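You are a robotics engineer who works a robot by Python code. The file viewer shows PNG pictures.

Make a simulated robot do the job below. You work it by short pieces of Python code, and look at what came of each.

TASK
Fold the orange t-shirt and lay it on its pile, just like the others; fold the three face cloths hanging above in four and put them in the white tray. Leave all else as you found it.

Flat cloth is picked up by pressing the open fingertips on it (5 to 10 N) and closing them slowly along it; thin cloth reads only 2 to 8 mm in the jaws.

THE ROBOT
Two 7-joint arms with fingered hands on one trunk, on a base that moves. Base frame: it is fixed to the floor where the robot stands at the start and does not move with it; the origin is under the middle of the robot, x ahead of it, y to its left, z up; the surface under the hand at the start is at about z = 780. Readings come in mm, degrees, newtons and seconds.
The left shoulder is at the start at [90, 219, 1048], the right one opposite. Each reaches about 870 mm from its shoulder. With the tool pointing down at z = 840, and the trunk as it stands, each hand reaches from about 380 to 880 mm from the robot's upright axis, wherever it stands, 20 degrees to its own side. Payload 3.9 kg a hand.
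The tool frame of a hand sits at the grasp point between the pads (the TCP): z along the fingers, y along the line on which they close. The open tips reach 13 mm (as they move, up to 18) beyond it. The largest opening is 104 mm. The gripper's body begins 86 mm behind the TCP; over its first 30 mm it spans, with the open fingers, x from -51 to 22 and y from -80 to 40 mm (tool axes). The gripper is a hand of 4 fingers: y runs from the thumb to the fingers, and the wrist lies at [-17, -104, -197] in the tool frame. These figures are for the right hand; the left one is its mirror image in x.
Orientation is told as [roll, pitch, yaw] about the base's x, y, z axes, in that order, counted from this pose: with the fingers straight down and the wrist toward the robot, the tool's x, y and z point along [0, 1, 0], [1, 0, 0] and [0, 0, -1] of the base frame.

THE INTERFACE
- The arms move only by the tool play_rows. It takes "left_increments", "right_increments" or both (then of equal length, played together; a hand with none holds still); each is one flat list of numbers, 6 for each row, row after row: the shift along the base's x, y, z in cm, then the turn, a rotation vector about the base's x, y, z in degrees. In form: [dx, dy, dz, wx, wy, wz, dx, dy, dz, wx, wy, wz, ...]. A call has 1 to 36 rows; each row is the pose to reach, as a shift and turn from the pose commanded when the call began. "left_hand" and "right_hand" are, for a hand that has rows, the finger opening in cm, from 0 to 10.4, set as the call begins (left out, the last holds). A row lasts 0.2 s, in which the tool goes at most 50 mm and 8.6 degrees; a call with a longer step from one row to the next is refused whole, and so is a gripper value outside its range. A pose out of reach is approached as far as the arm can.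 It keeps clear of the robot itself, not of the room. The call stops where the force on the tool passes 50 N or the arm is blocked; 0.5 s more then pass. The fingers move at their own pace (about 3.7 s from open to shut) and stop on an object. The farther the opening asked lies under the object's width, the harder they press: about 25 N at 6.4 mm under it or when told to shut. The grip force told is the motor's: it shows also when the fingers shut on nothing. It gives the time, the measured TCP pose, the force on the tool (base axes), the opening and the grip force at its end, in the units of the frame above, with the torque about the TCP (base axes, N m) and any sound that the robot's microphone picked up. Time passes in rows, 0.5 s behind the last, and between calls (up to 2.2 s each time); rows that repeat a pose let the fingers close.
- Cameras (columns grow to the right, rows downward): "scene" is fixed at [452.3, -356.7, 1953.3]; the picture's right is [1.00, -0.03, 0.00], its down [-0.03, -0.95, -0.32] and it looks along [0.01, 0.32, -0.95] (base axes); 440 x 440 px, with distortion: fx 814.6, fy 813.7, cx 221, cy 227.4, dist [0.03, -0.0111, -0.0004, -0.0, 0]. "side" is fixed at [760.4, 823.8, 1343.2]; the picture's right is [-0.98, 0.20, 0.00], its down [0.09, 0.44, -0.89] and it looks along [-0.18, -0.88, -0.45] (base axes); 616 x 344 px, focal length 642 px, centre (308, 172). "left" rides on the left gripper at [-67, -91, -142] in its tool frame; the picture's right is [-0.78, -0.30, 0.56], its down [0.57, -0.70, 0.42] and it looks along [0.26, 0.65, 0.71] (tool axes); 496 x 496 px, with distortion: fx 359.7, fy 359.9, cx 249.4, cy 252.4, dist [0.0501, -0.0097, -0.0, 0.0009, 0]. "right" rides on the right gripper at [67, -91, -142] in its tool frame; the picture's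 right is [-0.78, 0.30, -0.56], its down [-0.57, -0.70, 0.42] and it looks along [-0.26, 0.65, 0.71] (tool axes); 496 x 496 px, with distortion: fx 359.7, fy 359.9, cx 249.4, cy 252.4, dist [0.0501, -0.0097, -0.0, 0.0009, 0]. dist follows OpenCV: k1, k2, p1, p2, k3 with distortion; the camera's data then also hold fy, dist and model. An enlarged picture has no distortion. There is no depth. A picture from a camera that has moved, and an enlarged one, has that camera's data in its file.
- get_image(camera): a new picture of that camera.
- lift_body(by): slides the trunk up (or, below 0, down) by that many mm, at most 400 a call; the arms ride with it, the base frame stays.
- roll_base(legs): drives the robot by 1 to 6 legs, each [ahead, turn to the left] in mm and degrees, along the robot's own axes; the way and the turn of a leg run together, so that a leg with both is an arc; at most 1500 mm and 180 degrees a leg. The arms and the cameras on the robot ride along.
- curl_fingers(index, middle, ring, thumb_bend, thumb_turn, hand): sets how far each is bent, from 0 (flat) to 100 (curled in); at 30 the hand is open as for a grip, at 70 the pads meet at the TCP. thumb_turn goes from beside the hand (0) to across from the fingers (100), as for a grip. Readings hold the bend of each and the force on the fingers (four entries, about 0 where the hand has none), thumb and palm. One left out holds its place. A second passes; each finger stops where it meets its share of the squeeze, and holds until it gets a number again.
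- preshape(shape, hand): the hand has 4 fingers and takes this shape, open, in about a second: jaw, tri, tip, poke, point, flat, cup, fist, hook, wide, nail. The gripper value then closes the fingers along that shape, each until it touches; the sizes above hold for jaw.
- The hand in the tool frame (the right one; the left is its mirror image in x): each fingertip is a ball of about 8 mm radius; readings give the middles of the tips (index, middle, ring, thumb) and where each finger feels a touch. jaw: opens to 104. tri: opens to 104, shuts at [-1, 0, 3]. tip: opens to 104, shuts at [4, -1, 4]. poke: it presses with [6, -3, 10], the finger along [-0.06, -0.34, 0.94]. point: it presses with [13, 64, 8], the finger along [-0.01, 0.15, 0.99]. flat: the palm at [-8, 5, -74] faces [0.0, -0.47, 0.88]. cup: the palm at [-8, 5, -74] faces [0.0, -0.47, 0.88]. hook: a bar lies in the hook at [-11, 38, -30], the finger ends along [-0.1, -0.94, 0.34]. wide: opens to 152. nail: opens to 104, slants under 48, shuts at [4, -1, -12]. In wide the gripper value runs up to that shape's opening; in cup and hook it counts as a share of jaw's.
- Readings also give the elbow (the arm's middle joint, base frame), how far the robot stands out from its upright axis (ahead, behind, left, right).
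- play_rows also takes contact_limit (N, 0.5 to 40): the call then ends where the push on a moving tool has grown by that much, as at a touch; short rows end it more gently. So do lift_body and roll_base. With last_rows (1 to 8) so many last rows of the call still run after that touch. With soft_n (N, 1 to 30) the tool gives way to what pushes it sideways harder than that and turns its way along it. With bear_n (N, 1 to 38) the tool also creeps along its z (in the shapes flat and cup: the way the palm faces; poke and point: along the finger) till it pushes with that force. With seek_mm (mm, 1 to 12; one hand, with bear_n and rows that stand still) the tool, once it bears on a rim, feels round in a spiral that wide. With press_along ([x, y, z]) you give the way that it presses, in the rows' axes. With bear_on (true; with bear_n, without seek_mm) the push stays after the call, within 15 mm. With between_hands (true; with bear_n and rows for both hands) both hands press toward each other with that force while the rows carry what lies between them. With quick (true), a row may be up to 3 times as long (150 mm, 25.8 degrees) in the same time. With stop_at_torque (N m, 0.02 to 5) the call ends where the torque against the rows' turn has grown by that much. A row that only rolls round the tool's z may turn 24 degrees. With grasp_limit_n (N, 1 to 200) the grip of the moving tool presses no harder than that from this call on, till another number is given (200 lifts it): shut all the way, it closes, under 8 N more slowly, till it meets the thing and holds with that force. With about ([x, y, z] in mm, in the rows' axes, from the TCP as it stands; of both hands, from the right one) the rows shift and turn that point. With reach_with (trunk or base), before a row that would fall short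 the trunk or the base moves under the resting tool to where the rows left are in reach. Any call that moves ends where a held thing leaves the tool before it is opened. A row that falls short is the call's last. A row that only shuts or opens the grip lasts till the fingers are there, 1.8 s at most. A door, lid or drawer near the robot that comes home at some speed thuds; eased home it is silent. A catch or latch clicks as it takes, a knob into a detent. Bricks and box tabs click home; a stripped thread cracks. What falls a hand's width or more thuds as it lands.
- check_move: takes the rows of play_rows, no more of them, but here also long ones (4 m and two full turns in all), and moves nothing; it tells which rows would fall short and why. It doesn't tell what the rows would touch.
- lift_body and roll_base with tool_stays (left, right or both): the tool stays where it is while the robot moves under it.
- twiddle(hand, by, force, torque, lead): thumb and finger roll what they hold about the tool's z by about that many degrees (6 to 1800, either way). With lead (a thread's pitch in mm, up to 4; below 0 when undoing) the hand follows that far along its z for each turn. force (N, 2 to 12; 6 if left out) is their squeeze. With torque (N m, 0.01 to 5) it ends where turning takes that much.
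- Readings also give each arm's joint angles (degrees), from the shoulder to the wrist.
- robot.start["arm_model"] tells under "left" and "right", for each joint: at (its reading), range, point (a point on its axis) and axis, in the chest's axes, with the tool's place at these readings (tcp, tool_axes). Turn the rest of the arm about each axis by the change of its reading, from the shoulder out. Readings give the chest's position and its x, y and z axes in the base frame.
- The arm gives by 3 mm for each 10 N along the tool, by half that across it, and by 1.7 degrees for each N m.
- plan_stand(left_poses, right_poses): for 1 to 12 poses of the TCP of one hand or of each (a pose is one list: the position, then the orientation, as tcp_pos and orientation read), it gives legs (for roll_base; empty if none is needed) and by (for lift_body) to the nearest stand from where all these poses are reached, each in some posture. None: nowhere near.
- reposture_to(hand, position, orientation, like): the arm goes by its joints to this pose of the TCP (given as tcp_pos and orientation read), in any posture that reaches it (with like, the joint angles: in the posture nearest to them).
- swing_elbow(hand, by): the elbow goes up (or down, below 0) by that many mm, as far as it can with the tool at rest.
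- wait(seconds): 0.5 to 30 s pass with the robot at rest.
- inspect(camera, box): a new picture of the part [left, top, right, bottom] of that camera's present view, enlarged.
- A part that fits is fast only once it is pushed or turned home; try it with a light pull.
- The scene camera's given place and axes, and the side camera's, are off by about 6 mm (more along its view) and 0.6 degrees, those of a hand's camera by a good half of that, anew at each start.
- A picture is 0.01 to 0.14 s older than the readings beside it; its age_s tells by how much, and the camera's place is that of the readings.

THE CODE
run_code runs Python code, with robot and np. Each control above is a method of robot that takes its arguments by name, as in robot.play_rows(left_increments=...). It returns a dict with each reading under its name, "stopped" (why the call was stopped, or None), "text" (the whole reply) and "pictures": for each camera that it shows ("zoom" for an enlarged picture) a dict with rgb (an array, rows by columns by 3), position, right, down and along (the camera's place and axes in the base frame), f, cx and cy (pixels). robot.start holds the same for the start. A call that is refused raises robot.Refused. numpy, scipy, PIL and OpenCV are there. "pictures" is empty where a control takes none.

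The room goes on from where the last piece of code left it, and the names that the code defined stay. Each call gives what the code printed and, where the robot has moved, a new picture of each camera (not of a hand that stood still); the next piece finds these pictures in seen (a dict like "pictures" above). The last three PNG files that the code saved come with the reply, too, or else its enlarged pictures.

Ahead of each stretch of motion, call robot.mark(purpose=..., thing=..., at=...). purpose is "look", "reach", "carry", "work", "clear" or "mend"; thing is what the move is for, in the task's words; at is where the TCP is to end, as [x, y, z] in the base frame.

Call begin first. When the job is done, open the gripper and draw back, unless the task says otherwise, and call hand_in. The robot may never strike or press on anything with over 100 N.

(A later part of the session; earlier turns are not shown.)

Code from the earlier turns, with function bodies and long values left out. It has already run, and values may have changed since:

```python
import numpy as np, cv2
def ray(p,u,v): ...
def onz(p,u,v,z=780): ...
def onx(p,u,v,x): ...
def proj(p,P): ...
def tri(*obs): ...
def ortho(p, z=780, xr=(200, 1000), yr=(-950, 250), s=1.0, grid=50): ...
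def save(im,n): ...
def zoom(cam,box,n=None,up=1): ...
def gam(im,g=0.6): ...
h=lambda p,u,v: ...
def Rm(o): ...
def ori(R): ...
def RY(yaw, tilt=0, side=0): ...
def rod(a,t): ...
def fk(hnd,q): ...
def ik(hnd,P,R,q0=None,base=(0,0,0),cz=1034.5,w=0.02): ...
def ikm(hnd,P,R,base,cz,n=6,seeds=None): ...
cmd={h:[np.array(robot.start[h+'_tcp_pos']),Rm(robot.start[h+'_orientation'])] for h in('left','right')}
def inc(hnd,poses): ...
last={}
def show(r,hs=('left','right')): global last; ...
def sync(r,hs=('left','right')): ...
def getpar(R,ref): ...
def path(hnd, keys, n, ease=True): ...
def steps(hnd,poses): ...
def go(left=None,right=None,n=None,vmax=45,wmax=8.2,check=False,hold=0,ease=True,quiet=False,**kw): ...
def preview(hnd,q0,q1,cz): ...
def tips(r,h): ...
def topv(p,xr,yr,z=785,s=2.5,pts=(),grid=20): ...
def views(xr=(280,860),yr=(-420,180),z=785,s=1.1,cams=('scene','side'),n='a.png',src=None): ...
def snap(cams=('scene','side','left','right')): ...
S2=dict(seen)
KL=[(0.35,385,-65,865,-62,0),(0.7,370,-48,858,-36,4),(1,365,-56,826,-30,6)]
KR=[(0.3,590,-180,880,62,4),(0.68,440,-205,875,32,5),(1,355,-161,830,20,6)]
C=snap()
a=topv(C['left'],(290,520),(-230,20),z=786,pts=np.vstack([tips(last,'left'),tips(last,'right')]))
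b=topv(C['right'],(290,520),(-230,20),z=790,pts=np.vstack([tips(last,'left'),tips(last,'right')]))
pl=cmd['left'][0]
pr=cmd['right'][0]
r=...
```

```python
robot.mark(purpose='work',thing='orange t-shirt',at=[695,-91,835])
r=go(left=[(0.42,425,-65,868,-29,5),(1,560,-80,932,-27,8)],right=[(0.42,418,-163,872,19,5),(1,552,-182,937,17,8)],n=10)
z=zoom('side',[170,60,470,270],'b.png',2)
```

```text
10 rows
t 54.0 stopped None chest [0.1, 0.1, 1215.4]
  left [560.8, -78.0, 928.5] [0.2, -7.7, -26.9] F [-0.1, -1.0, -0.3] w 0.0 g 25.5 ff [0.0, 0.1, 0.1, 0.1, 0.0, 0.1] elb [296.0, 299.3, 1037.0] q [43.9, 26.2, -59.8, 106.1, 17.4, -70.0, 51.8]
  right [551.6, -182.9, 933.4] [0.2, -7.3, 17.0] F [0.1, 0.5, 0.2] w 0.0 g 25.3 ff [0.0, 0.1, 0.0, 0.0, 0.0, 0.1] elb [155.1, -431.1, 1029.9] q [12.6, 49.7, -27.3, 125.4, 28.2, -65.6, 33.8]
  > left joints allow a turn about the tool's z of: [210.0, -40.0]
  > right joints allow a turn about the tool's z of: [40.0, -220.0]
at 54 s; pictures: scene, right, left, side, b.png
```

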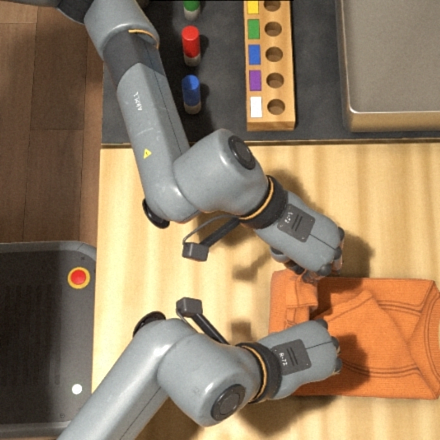

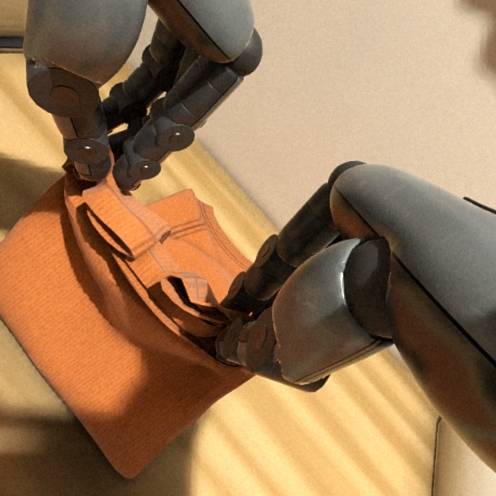

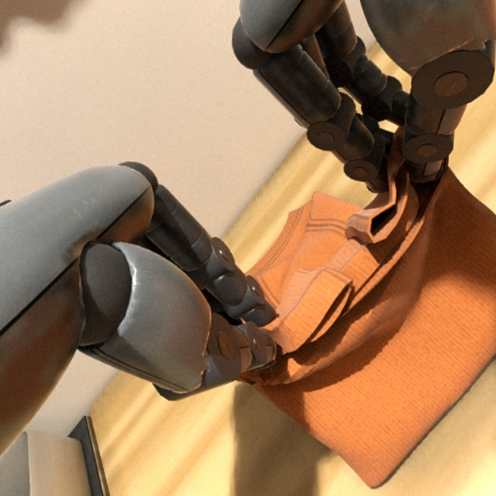

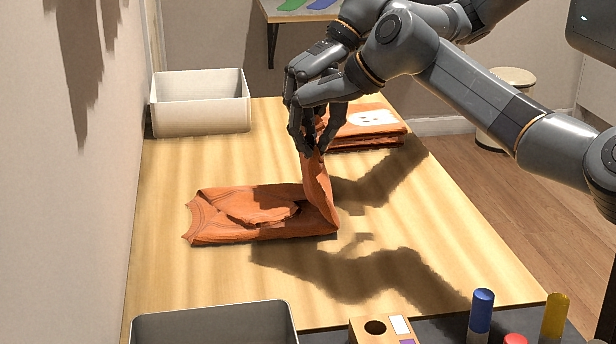

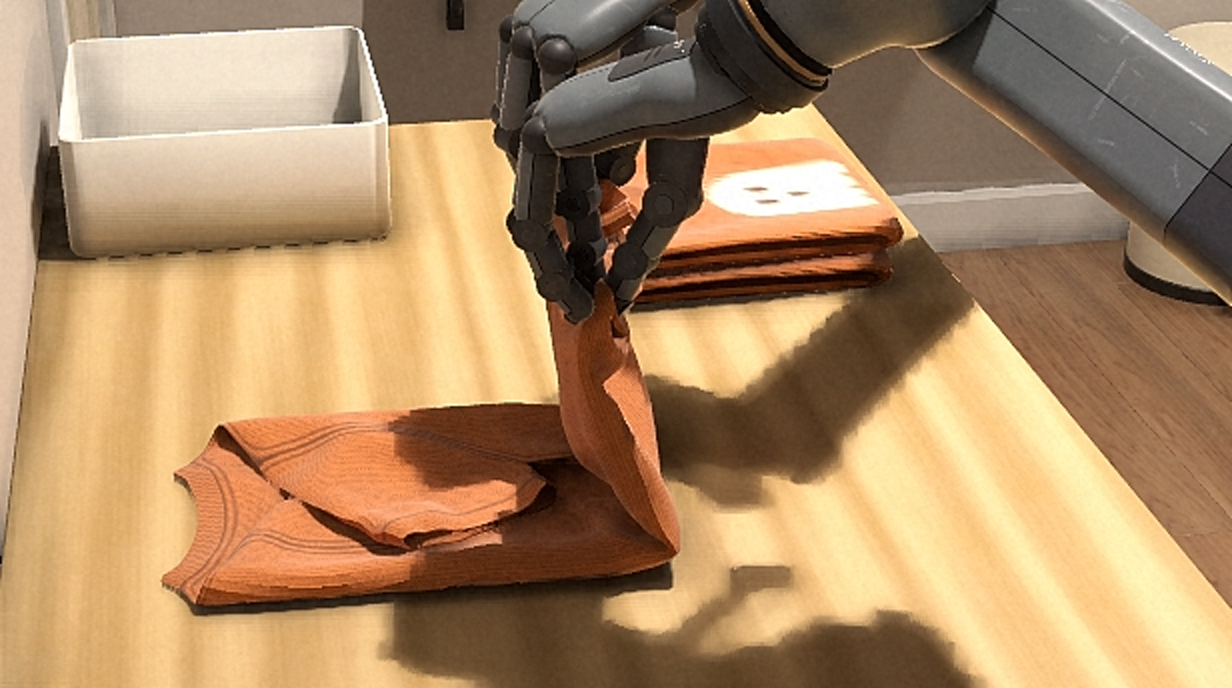

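```python
r=go(left=[(0.55,660,-88,888,-27,12),(1,708,-91,835,-27,14)],right=[(0.55,652,-191,893,17,12),(1,699,-196,840,17,14)],n=8)
C=snap(); views(src=C,xr=(480,820),yr=(-300,0),z=795,s=1.5,cams=('scene','left','right'))
z=zoom('side',[170,140,370,270],'b.png',2)
```

```text
8 rows
t 56.1 stopped None chest [0.0, 0.2, 1215.4]
  left [708.7, -88.9, 831.3] [0.1, -13.9, -27.0] F [-0.4, -0.9, -0.3] w 0.0 g 24.9 ff [0.0, 0.1, 0.1, 0.1, 0.0, 0.0] elb [317.9, 212.8, 1047.0] q [51.6, 10.6, -61.0, 57.7, 16.9, -35.7, 45.2]
  right [698.6, -197.1, 836.4] [0.1, -13.5, 16.8] F [0.1, 0.4, 0.4] w 0.0 g 25.4 ff [0.0, 0.0, 0.0, 0.0, 0.0, 0.0] elb [230.1, -365.1, 1014.0] q [27.4, 35.7, -34.5, 84.1, 27.5, -40.4, 22.6]
  > left joints allow a turn about the tool's z of: [20.0, -50.0]
  > right joints allow a turn about the tool's z of: [40.0, -80.0]
at 57 s; pictures: scene, right, left, side, a.png, b.png
```

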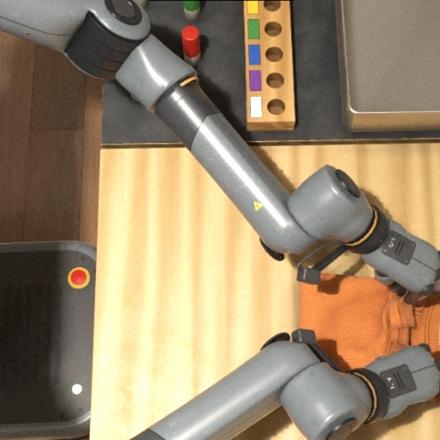

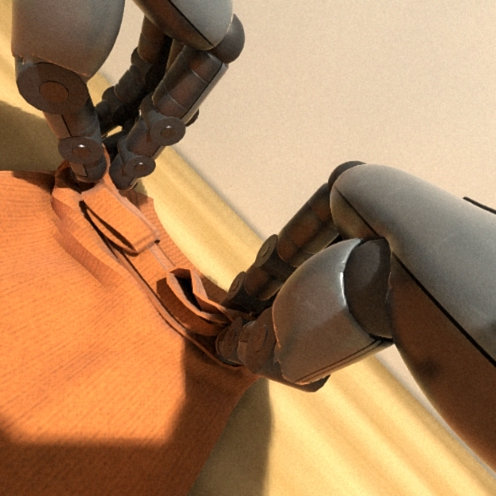

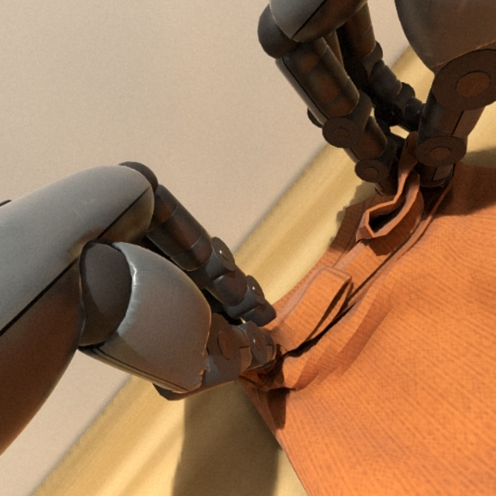

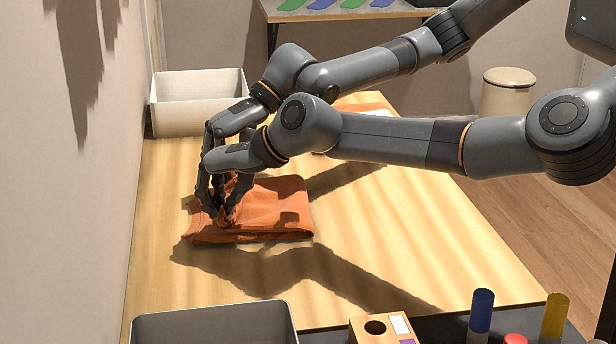

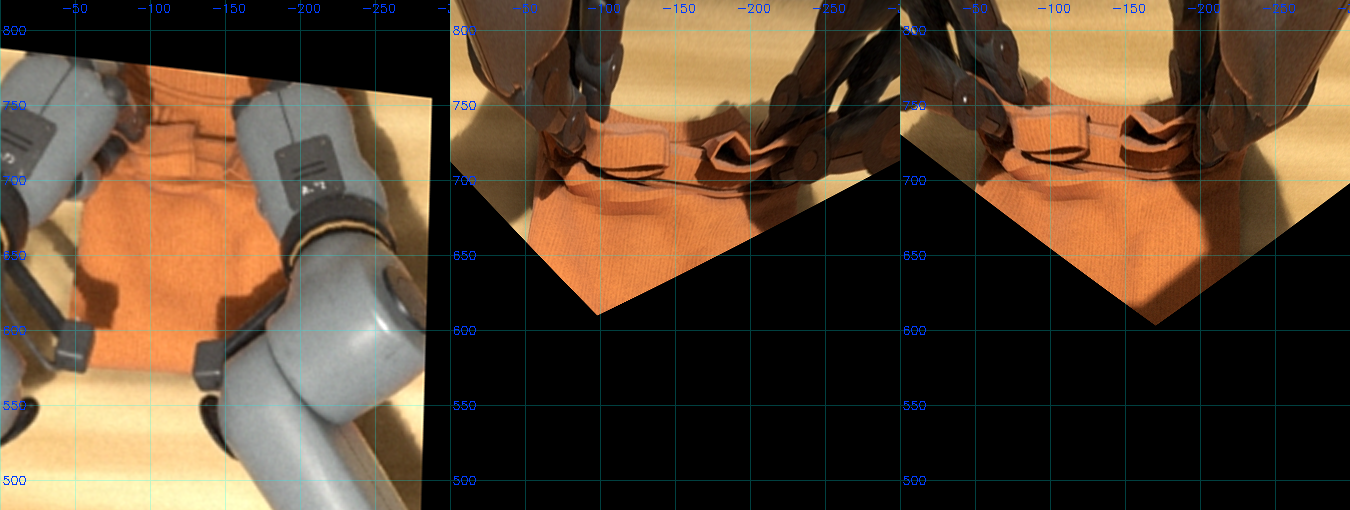

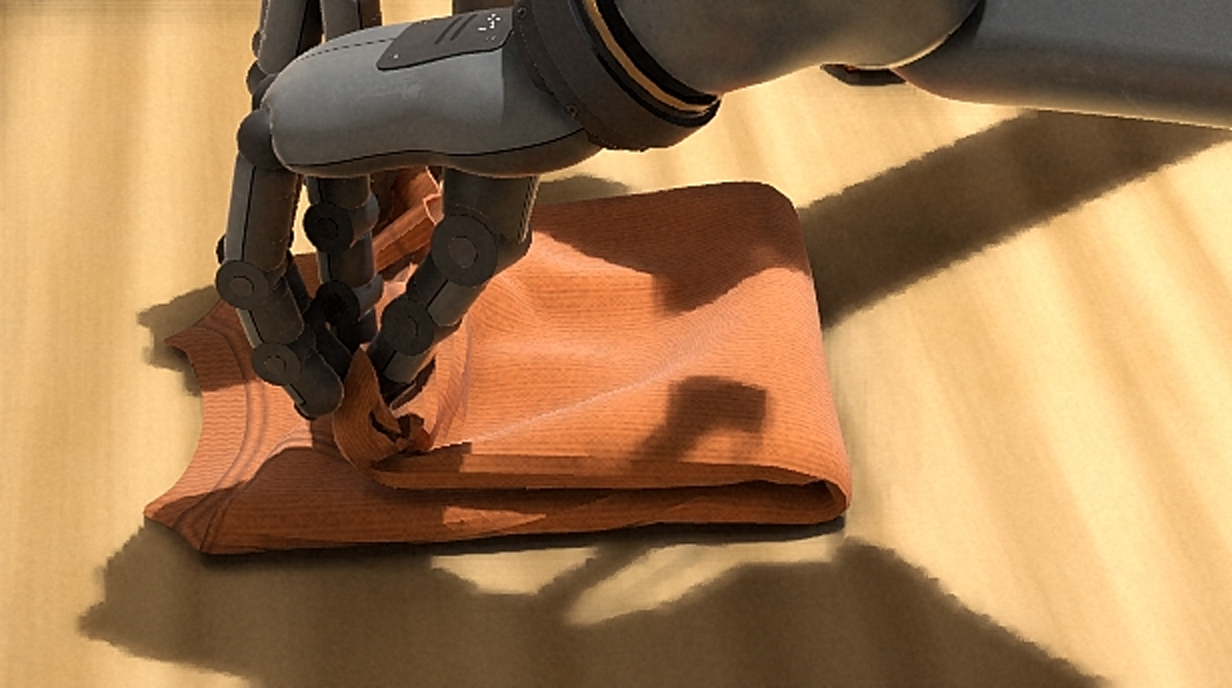

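```python
print('neckL',onz(*h(z,146,514),784),'neckR',onz(*h(z,166,342),784),'shoulderL',onz(*h(z,205,551),783),'crease near',onz(*h(z,852,495),793),'crease far',onz(*h(z,775,185),800))
zp=zoom('side',[290,95,415,165],'a.png',2)
save(np.hstack([ortho(S2['left'],812,(260,560),(-570,-320),2.2,20),ortho(C['side'],812,(260,560),(-570,-320),2.2,20)]),'b.png')
```

```text
neckL [782.5 -83.8 784. ] neckR [ 772.7 -191.2  784. ] shoulderL [765.7 -60.7 783. ] crease near [571.4 -36.5 793. ] crease far [ 556.8 -233.1  800. ]
at 57 s; pictures: a.png, b.png
```

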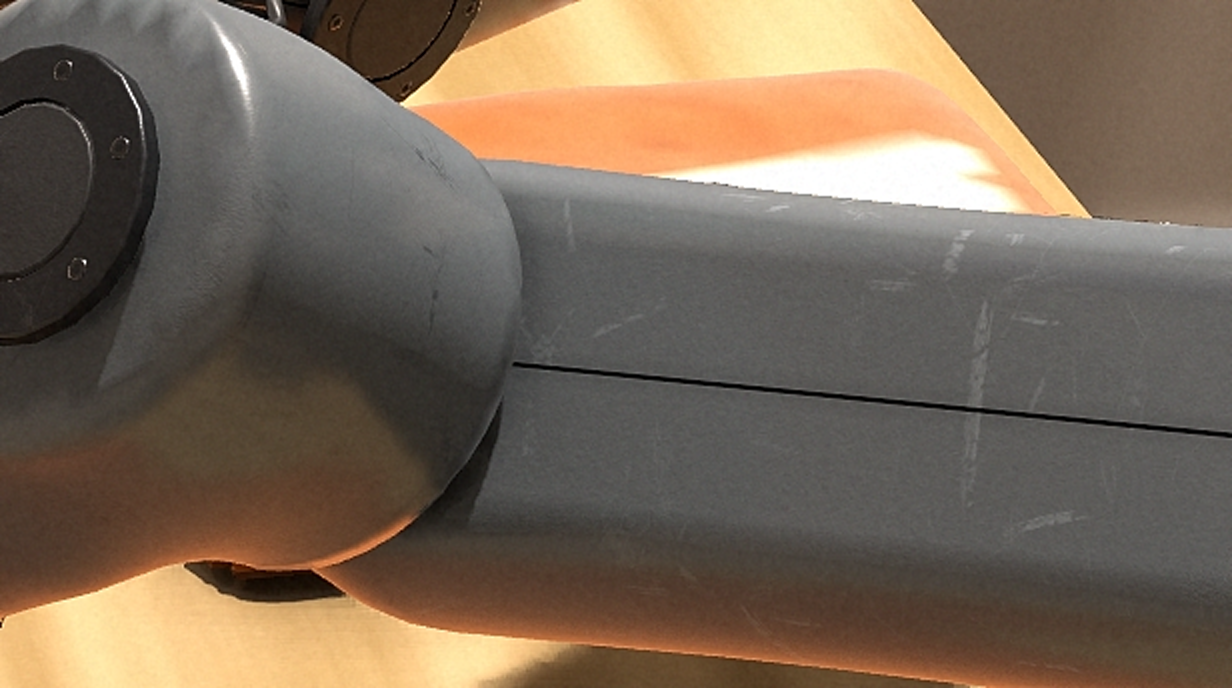

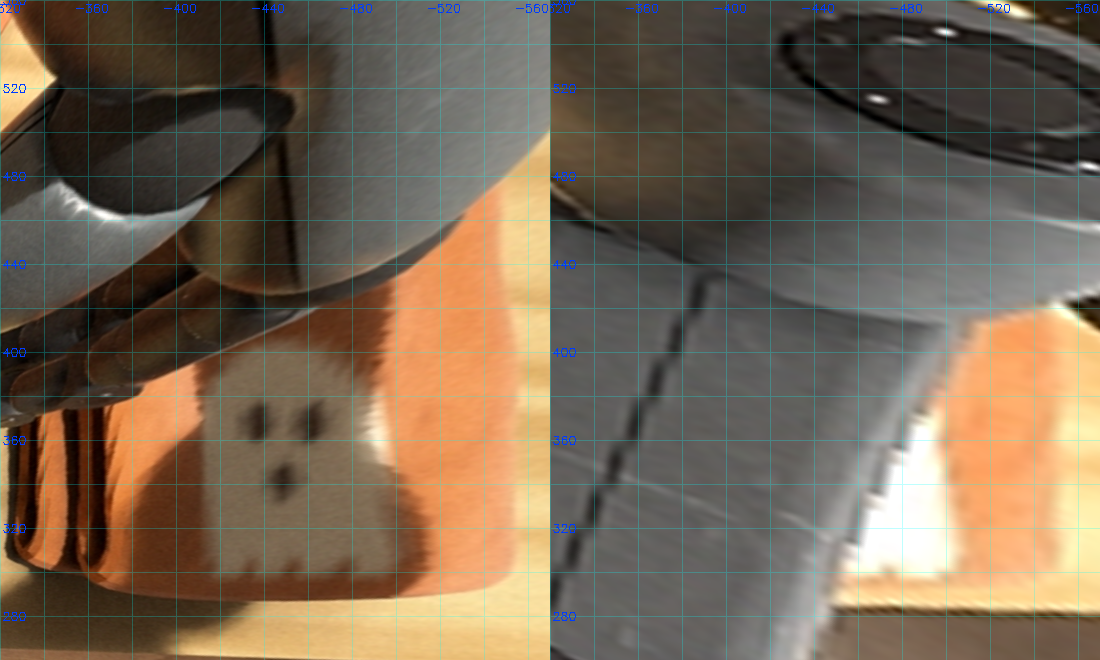

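```python
sync(last)
r=go(left=[(1,703,-86,827,-25,12)],right=[(1,693,-199,832,15,12)],n=5,hold=1,left_hand=3.6,right_hand=3.6)
z=zoom('side',[170,140,370,270],'b.png',2)
za=zoom('right',[30,140,330,440]); zb=zoom('left',[190,140,490,440]); save(np.hstack([gam(za['rgb'],.8),gam(zb['rgb'],.8)]),'c.png')
```

```text
5 rows
t 58.7 stopped None chest [0.2, -0.1, 1214.2]
  left [702.6, -87.0, 827.3] [-0.3, -12.1, -25.3] F [-0.1, 0.2, -0.1] w 37.9 g 0.1 ff [0.0, 0.0, 0.1, 0.0, 0.0, 0.0] elb [319.0, 217.0, 1047.1] q [51.8, 11.4, -62.3, 59.2, 17.5, -38.4, 47.6]
  right [693.2, -198.8, 831.7] [0.3, -12.1, 15.3] F [0.0, -0.5, 0.3] w 38.2 g 0.0 ff [0.1, 0.0, 0.1, 0.0, 0.1, 0.0] elb [228.1, -364.0, 1009.9] q [26.8, 35.5, -34.3, 84.8, 26.3, -42.4, 24.2]
  > left joints allow a turn about the tool's z of: [30.0, -40.0]
  > right joints allow a turn about the tool's z of: [40.0, -80.0]
at 59 s; pictures: scene, right, left, side, b.png, c.png
```

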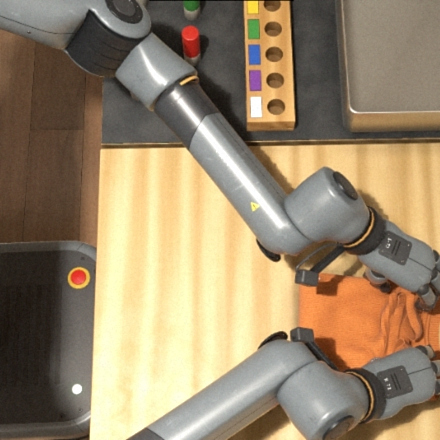

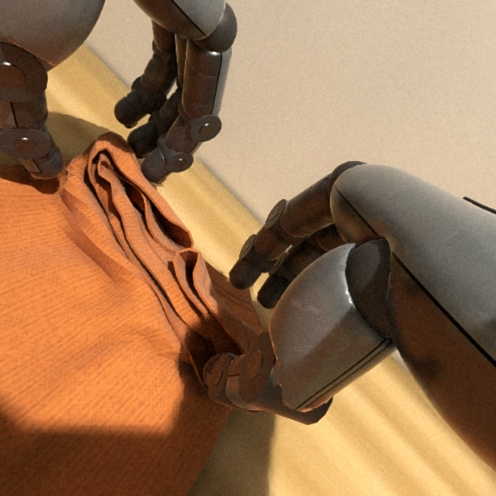

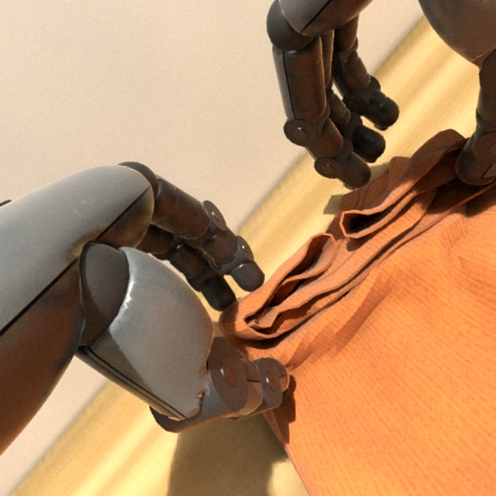

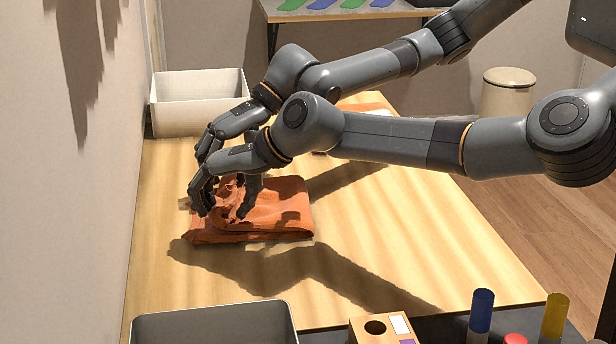

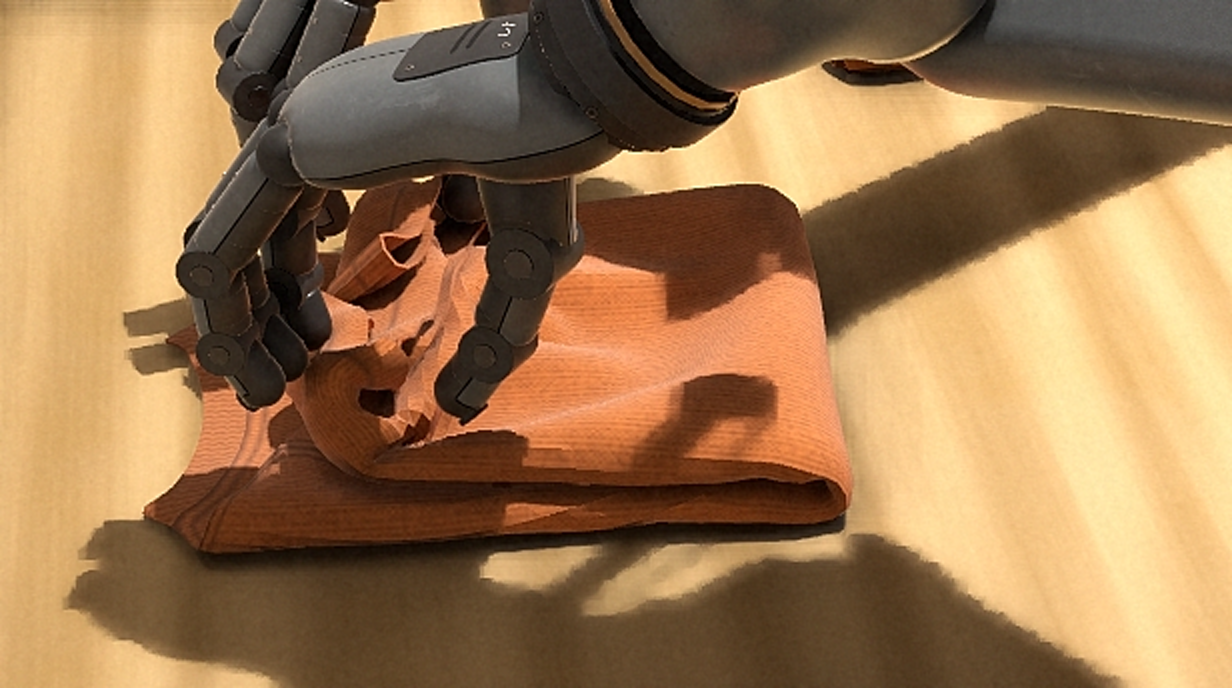

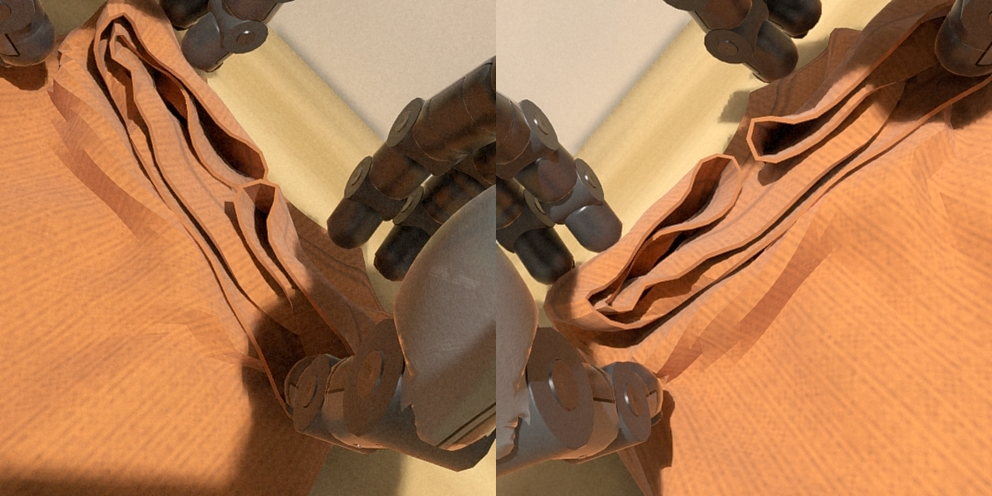

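```python
robot.mark(purpose='work',thing='orange t-shirt',at=[765,-96,860])
r=go(left=[(0.2,708,-92,825,-22,14),(0.72,768,-99,821,-20,18),(1,762,-94,862,-20,16)],right=[(0.2,698,-196,830,13,14),(0.72,759,-202,826,12,18),(1,752,-206,866,12,16)],n=14,ease=False)
z=zoom('side',[150,140,350,270],'b.png',2)
```

```text
14 rows
t 62.5 stopped None chest [-0.0, -0.1, 1214.7]
  left [761.4, -94.6, 862.3] [-0.3, -15.9, -19.8] F [0.2, 0.2, 0.0] w 37.9 g 0.0 ff [0.0, 0.1, 0.0, 0.1, 0.0, 0.0] elb [359.1, 181.1, 1126.0] q [72.4, 9.8, -92.7, 43.5, 30.9, -26.6, 74.4]
  right [751.7, -206.0, 865.7] [0.1, -16.1, 12.3] F [0.1, -0.8, 0.3] w 38.2 g 0.0 ff [0.1, 0.0, 0.0, 0.0, 0.1, 0.0] elb [266.1, -344.8, 1030.1] q [35.4, 33.0, -34.6, 74.2, 26.3, -38.8, 25.4]
  > left joints allow a turn about the tool's z of: [20.0, -30.0]
  > right joints allow a turn about the tool's z of: [30.0, -60.0]
at 62 s; pictures: scene, right, left, side, b.png
```

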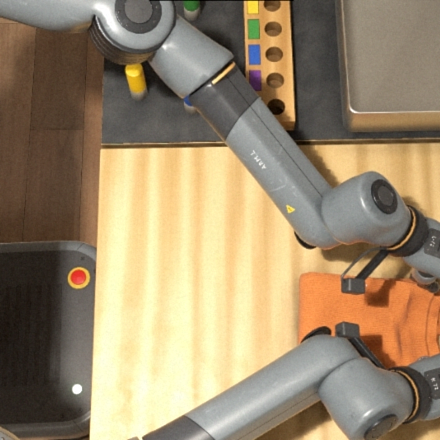

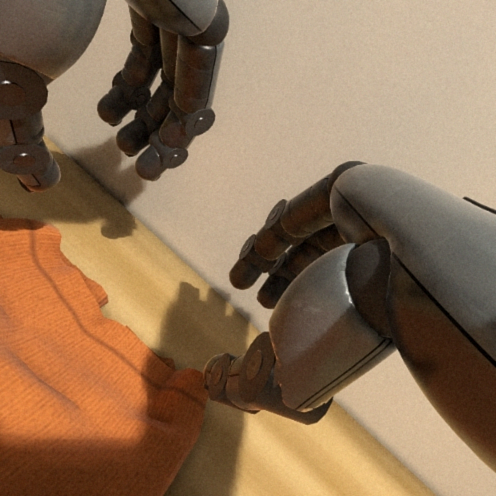

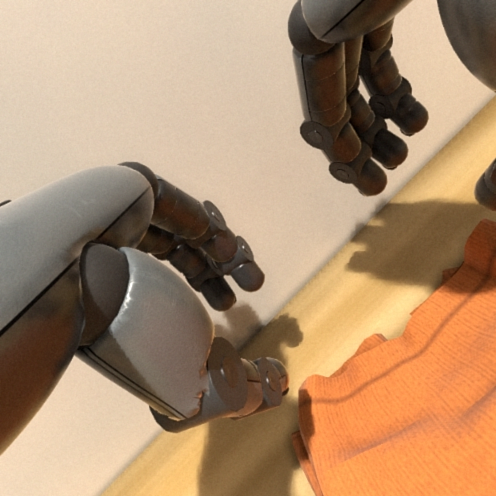

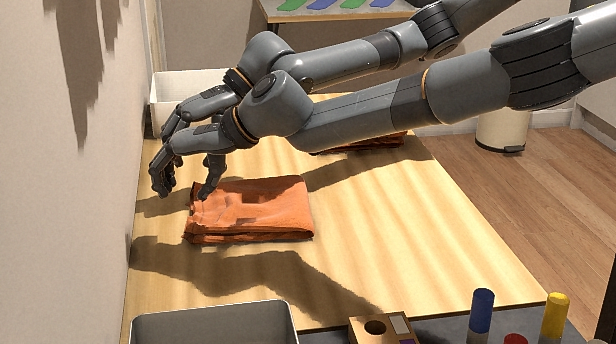

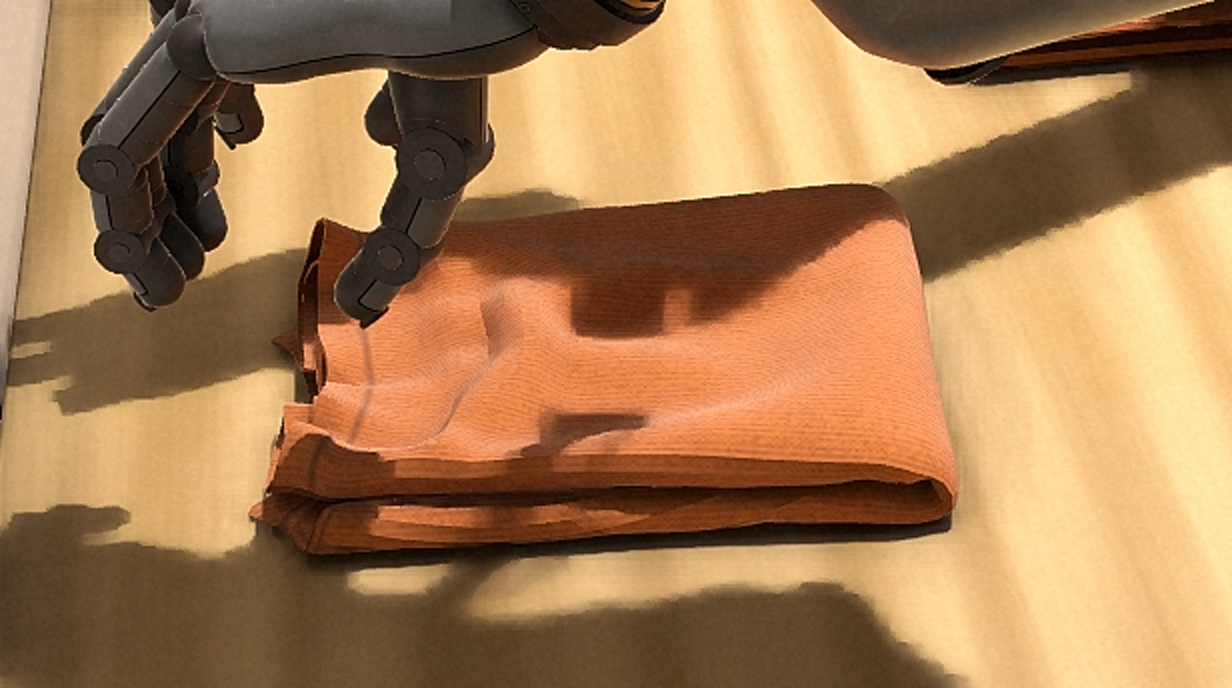

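```python
robot.mark(purpose='reach',thing='orange t-shirt',at=[588,-128,845])
r=go(left=[(0.3,700,-20,930,-20,25),(1,530,170,1150,-25,72)],right=[(0.45,670,-175,890,5,12),(1,588,-128,845,-4,8)],right_hand=5.6)
```

```text
13 rows
t 66.1 stopped None chest [0.2, 0.2, 1214.6]
  left [529.9, 169.5, 1150.4] [0.2, -71.8, -25.4] F [-0.1, 0.3, -0.4] w 37.9 g 0.0 ff [0.1, 0.0, 0.0, 0.0, 0.0, 0.0] elb [121.2, 509.0, 1242.1] q [20.3, 97.2, -45.6, 127.8, -78.5, -46.9, 159.3]
  right [587.5, -127.8, 845.0] [0.0, -8.1, -3.9] F [0.5, -0.6, 0.1] w 53.8 g 0.2 ff [0.1, 0.0, 0.0, 0.1, 0.0, 0.0] elb [175.7, -332.9, 965.9] q [15.7, 27.1, -38.8, 105.0, -4.2, -69.6, 54.1]
  > left joints allow a turn about the tool's z of: [40.0, -140.0]
  > right joints allow a turn about the tool's z of: [100.0, -240.0]
at 66 s; pictures: scene, right, left, side
```

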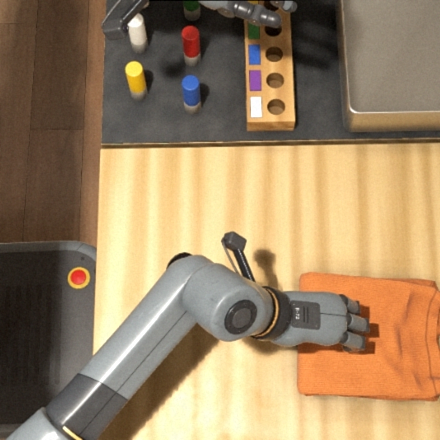

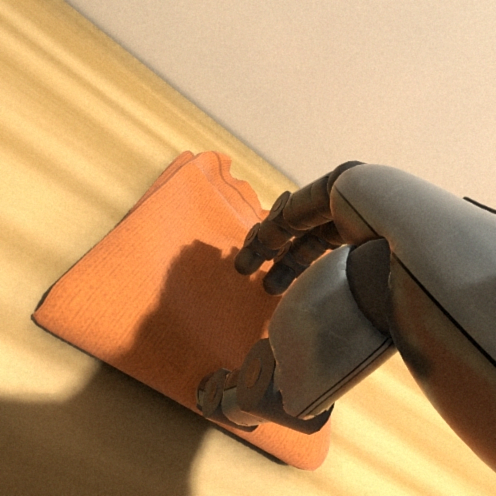

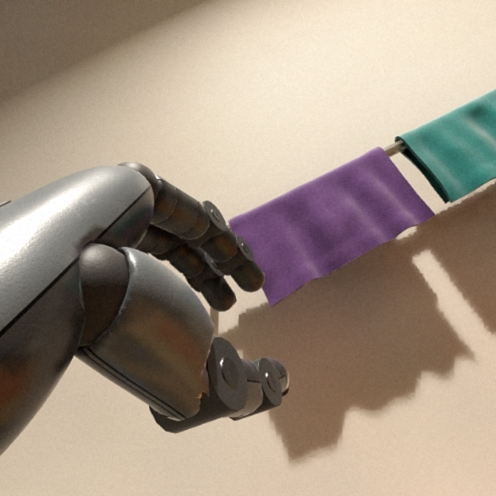

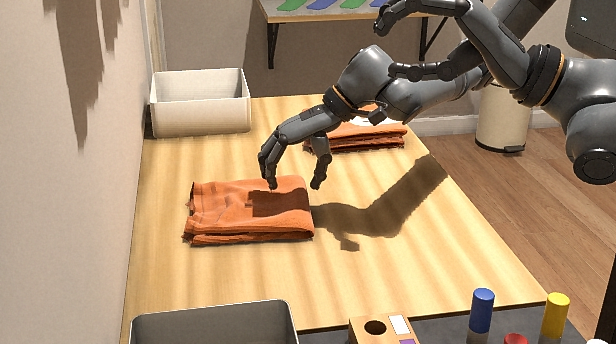

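```python
S3=dict(seen)
def front(p,x,yr=(-700,350),zr=(1100,1600),s=1.1,grid=50):
    H=int((zr[1]-zr[0])*s); W=int((yr[1]-yr[0])*s)
    zs_=zr[1]-(np.arange(H)+.5)/s; ys=yr[1]-(np.arange(W)+.5)/s
    Z,Y=np.meshgrid(zs_,ys,indexing='ij')
    uv=proj(p,np.stack([np.full(Z.size,x),Y.ravel(),Z.ravel()],1)).reshape(H,W,2).astype(np.float32)
    im=cv2.remap(np.ascontiguousarray(p['rgb']),uv[...,0],uv[...,1],cv2.INTER_CUBIC); ov=im.copy()
    for z in range(int(np.ceil(zr[0]/grid))*grid,int(zr[1])+1,grid): cv2.line(ov,(0,int((zr[1]-z)*s)),(W,int((zr[1]-z)*s)),(0,255,255),1)
    for y in range(int(np.ceil(yr[0]/grid))*grid,int(yr[1])+1,grid): cv2.line(ov,(int((yr[1]-y)*s),0),(int((yr[1]-y)*s),H),(0,255,255),1)
    im=cv2.addWeighted(im,.75,ov,.25,0)
    for z in range(int(np.ceil(zr[0]/grid))*grid,int(zr[1])+1,grid): cv2.putText(im,str(z),(2,int((zr[1]-z)*s)+4),0,0.4,(0,60,255),1)
    for y in range(int(np.ceil(yr[0]/grid))*grid,int(yr[1])+1,grid): cv2.putText(im,str(y),(int((yr[1]-y)*s)-14,12),0,0.4,(0,60,255),1)
    return im
save(front(seen['left'],780),'a.png')
a=topv(seen['right'],(520,800),(-260,0),z=800,pts=tips(last,'right')); b=topv(seen['scene'],(520,800),(-260,0),z=800,pts=tips(last,'right'))
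save(np.hstack([a,b]),'b.png')
def chk(hnd,ws):
    c=robot.check_move(**{hnd+'_increments':inc_long(hnd,ws)}); print(c['text'].split(hnd+' fingertips')[0])
def inc_long(hnd,ws):
    return inc(hnd,[(w[:3],RY(*w[3:])) for w in ws])
W=[(588,-130,797,-4,8),(610,-130,798,-4,0),(650,-135,920,-4,0),(650,-150,1045,-4,0),(610,-230,1050,40,0),(560,-330,1055,90,-5),(520,-410,1055,135,-10),(505,-445,1045,178,-15),(495,-445,1012,178,-15),(400,-445,925,178,-25),(312,-445,848,178,-40),(280,-445,880,178,-40)]
chk('right',W)
for cz in (1215,1290):
    q=np.array(last['right_joint angles'])
    for w in W:
        q,e,pts=ik('right',w[:3],RY(*w[3:]),q,cz=cz); print(cz,w,'%.1f'%e,q.round(),pts[3].round())
```

```text
right hand would fall short: row 8, 9, 10, 11, 12 (row 8: joint 2, 7 at its end (1 is at the shoulder); short by 3.0 mm and 29.0 degrees; another posture of the arm reaches the last pose; with reach_with the robot looks for a place from which the rows are in reach)

1215 (588, -130, 797, -4, 8) 0.0 [ 14.  26. -41.  98.  -8. -63.  57.] [ 167. -328.  961.]
1215 (610, -130, 798, -4, 0) 0.0 [ 22.  24. -39.  92.   4. -68.  51.] [ 205. -315.  973.]
1215 (650, -135, 920, -4, 0) 0.0 [ 33.  25. -32.  96.  14. -82.  45.] [ 259. -313. 1008.]
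1215 (650, -150, 1045, -4, 0) 0.0 [ 43.  27. -24. 102.  22. -97.  42.] [ 298. -316. 1049.]
1215 (610, -230, 1050, 40, 0) 0.0 [ 34.  35.  -4. 106.  55. -95.  -9.] [ 261. -366. 1041.]
1215 (560, -330, 1055, 90, -5) 0.0 [  39.   48.   -0.   90.   87. -114.  -59.] [ 263. -415. 1099.]
1215 (520, -410, 1055, 135, -10) 0.0 [  53.   76.  -36.   85.  112. -114. -108.] [ 232. -472. 1216.]
1215 (505, -445, 1045, 178, -15) 0.0 [  56.   84.  -48.   95.  104. -114. -152.] [ 207. -484. 1245.]
1215 (495, -445, 1012, 178, -15) 0.0 [  52.   86.  -49.   98.  104. -109. -152.] [ 198. -488. 1240.]
1215 (400, -445, 925, 178, -25) 0.0 [  39.  109.  -59.  125.  102.  -74. -151.] [ 104. -499. 1303.]
1215 (312, -445, 848, 178, -40) 0.0 [  26.  123.  -80.  142.   66.  -33. -135.] [  61. -482. 1347.]
1215 (280, -445, 880, 178, -40) 14.8 [ -19.  146.  -36.  143.  112.  -12. -162.] [ 139. -404. 1430.]
1290 (588, -130, 797, -4, 8) 0.0 [ 13.  23. -43.  85. -14. -51.  62.] [ 162. -312. 1028.]
1290 (610, -130, 798, -4, 0) 0.0 [ 21.  21. -42.  80.   0. -57.  54.] [ 200. -301. 1040.]
1290 (650, -135, 920, -4, 0) 0.0 [ 29.  24. -36.  89.  10. -72.  47.] [ 242. -310. 1068.]
1290 (650, -150, 1045, -4, 0) 0.0 [ 36.  27. -28. 100.  18. -88.  43.] [ 271. -322. 1097.]
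1290 (610, -230, 1050, 40, 0) 0.0 [ 27.  37.  -9. 105.  54. -84. -11.] [ 229. -380. 1099.]
1290 (560, -330, 1055, 90, -5) 0.0 [  33.   44.   -2.   89.   81. -109.  -65.] [ 245. -407. 1141.]
1290 (520, -410, 1055, 135, -10) 0.0 [  39.   66.  -24.   85.   99. -114. -110.] [ 230. -463. 1227.]
1290 (505, -445, 1045, 178, -15) 0.0 [  38.   75.  -33.   94.   91. -114. -152.] [ 207. -481. 1252.]
1290 (495, -445, 1012, 178, -15) 0.0 [  34.   75.  -34.   96.   90. -110. -153.] [ 197. -484. 1243.]
1290 (400, -445, 925, 178, -25) 0.0 [   9.   96.  -35.  120.   89.  -74. -149.] [ 109. -511. 1307.]
1290 (312, -445, 848, 178, -40) 0.0 [ -13.  108.  -48.  131.   52.  -33. -126.] [  81. -506. 1354.]
1290 (280, -445, 880, 178, -40) 0.0 [ -12.  121.  -55.  138.   45.  -23. -117.] [  91. -485. 1413.]
at 66 s; pictures: scene, side, a.png, b.png
```

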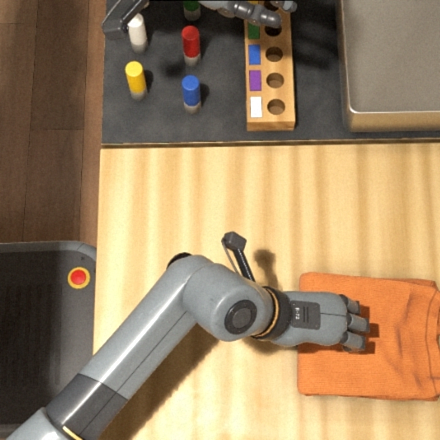

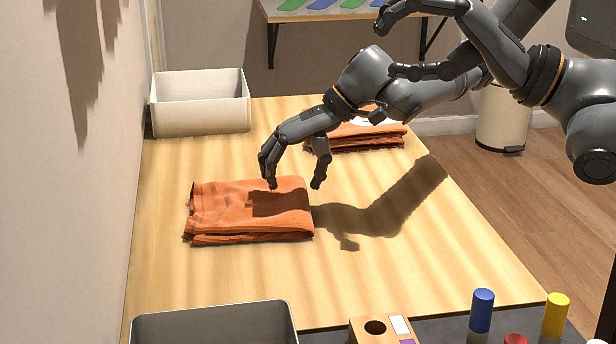

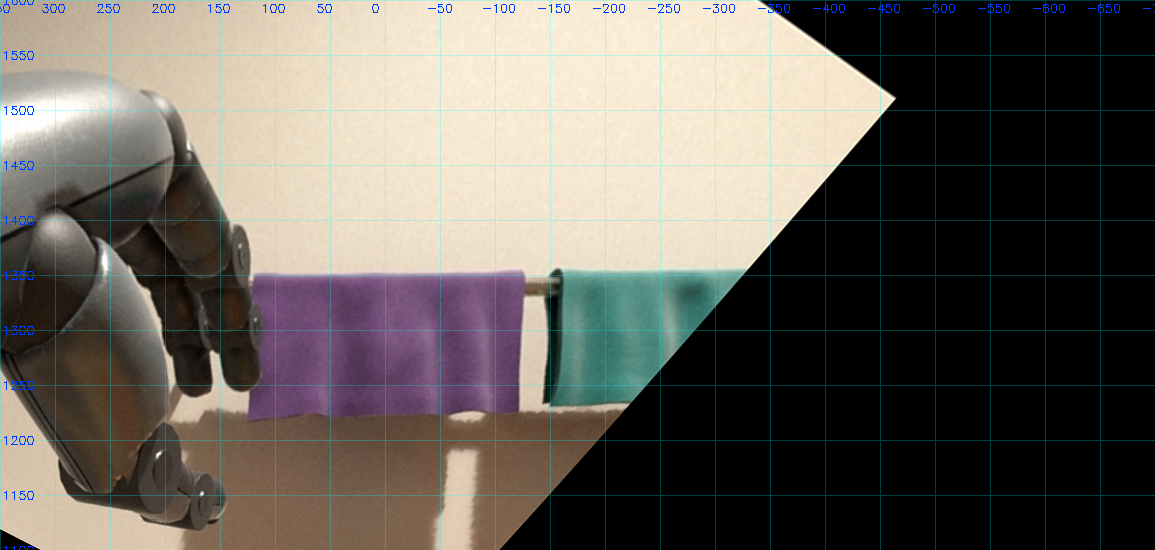

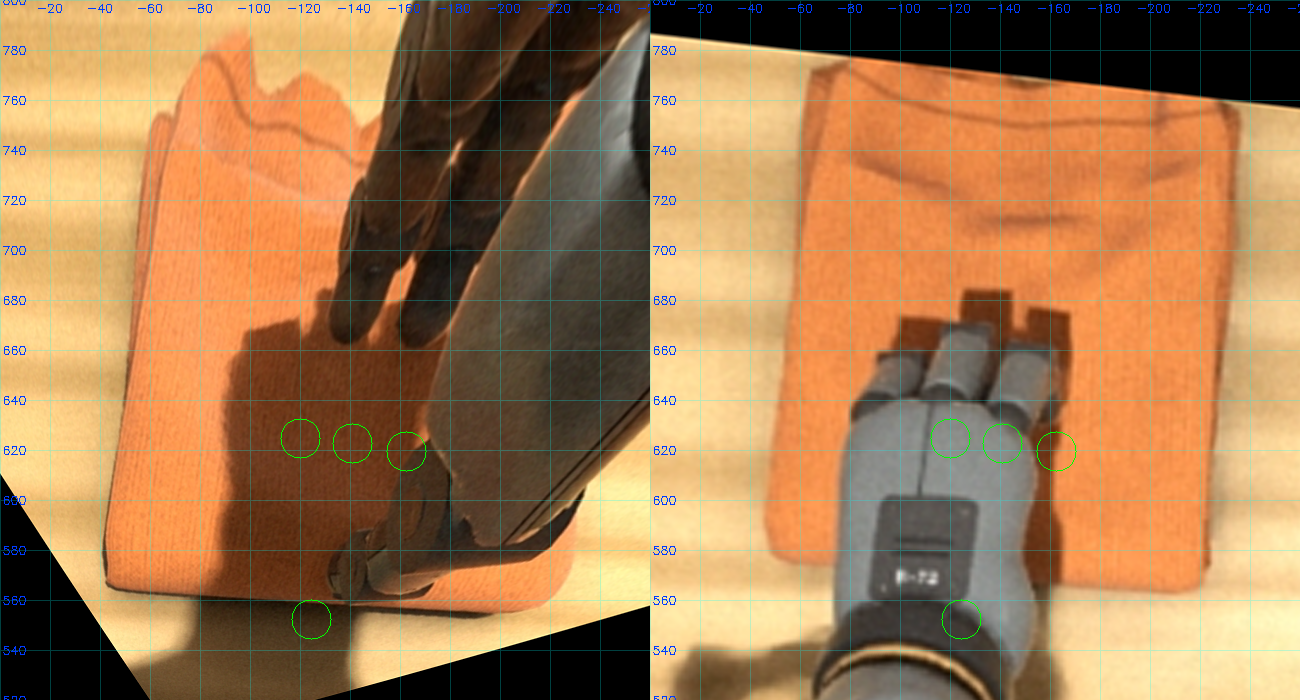

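```python
robot.mark(purpose='reach',thing='orange t-shirt',at=[583,-136,799])
r=go(right=[(0.5,583,-135,832,-4,8),(1,583,-136,812,-4,8)],n=4,hold=6,bear_n=7)
print(tips(r,'right'))
pr=cmd['right'][0]
r=go(right=[(1,pr[0]+24,pr[1]-2,pr[2]-2,-4,5)],n=8,hold=3,ease=False,bear_n=7,right_hand=0)
print(r['right_fingertips'])
z=zoom('side',[170,140,370,270],'b.png',2)
```

```text
4 rows
t 68.4 stopped None chest [-0.7, 0.4, 1214.5]
  right [585.4, -135.5, 799.1] [0.1, -8.0, -3.8] F [-0.1, -1.5, 7.4] w 56.4 g 0.1 ff [0.1, 0.0, 0.1, 0.0, 6.1, 0.0] elb [163.1, -331.1, 960.1] q [13.2, 26.6, -39.7, 99.2, -7.1, -62.4, 55.8]
  > right joints allow a turn about the tool's z of: [150.0, -230.0]
[[ 622.3 -128.   800.1]
 [ 620.3 -148.6  800. ]
 [ 618.8 -170.8  804.6]
 [ 550.1 -132.5  791.3]]
8 rows
t 71.1 stopped None chest [-0.4, 0.6, 1214.5]
  right [610.7, -137.2, 800.2] [-0.1, -5.6, -4.2] F [1.3, -0.3, 8.0] w 0.0 g 25.2 ff [0.1, 0.0, 0.0, 0.0, 0.0, 0.1] elb [189.1, -322.1, 967.1] q [18.2, 25.1, -38.7, 94.0, -2.2, -63.5, 53.4]
  > right joints allow a turn about the tool's z of: [130.0, -150.0]
[[6.7, 6.0, 4.4], [-10.8, 8.1, 4.2], [-29.9, 2.8, 1.0], [-0.7, -12.6, 3.1]]
at 71 s; pictures: scene, right, side, b.png
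```

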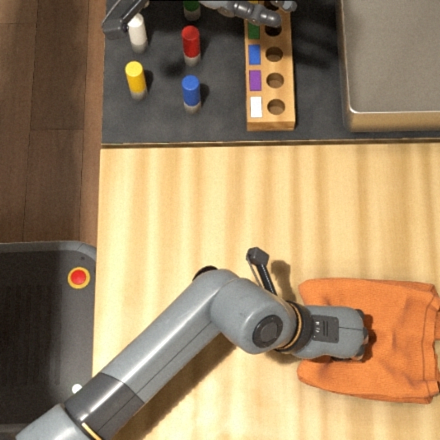

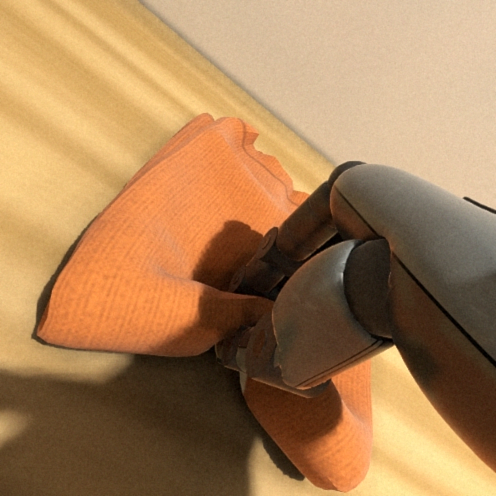

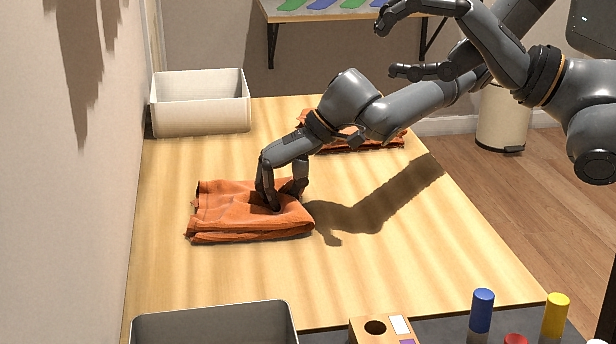

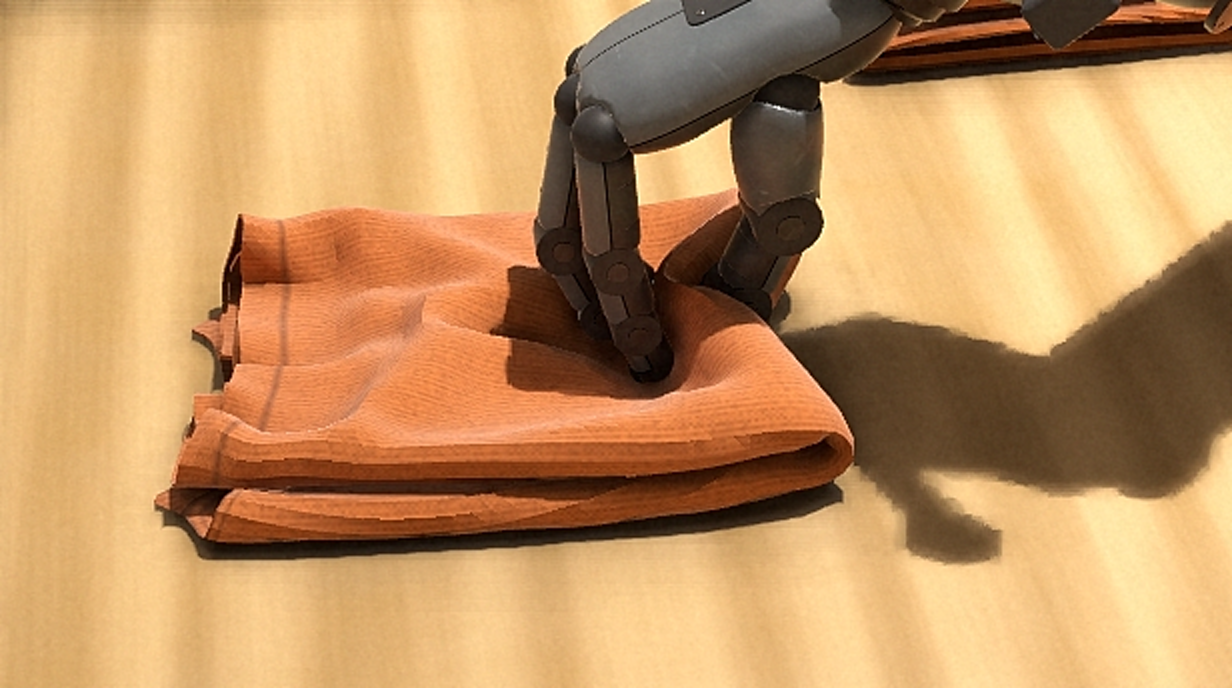

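```python
robot.mark(purpose='carry',thing='orange t-shirt',at=[660,-141,1045])
r=go(right=[(0.4,628,-138,860,-4,3),(1,665,-141,955,-4,0)],n=9)
z=zoom('side',[150,60,400,270],'b.png',2)
```

```text
9 rows
t 73.5 stopped None chest [0.2, 0.2, 1214.7]
  right [663.5, -141.4, 950.4] [0.2, 0.4, -4.0] F [0.0, -0.4, -0.4] w 0.0 g 25.3 ff [0.0, 0.0, 0.0, 0.1, 0.1, 0.0] elb [275.9, -310.9, 1021.1] q [36.8, 25.5, -29.6, 95.0, 17.0, -84.6, 43.3]
  > right joints allow a turn about the tool's z of: [110.0, -120.0]
at 73 s; pictures: scene, right, side, b.png
```

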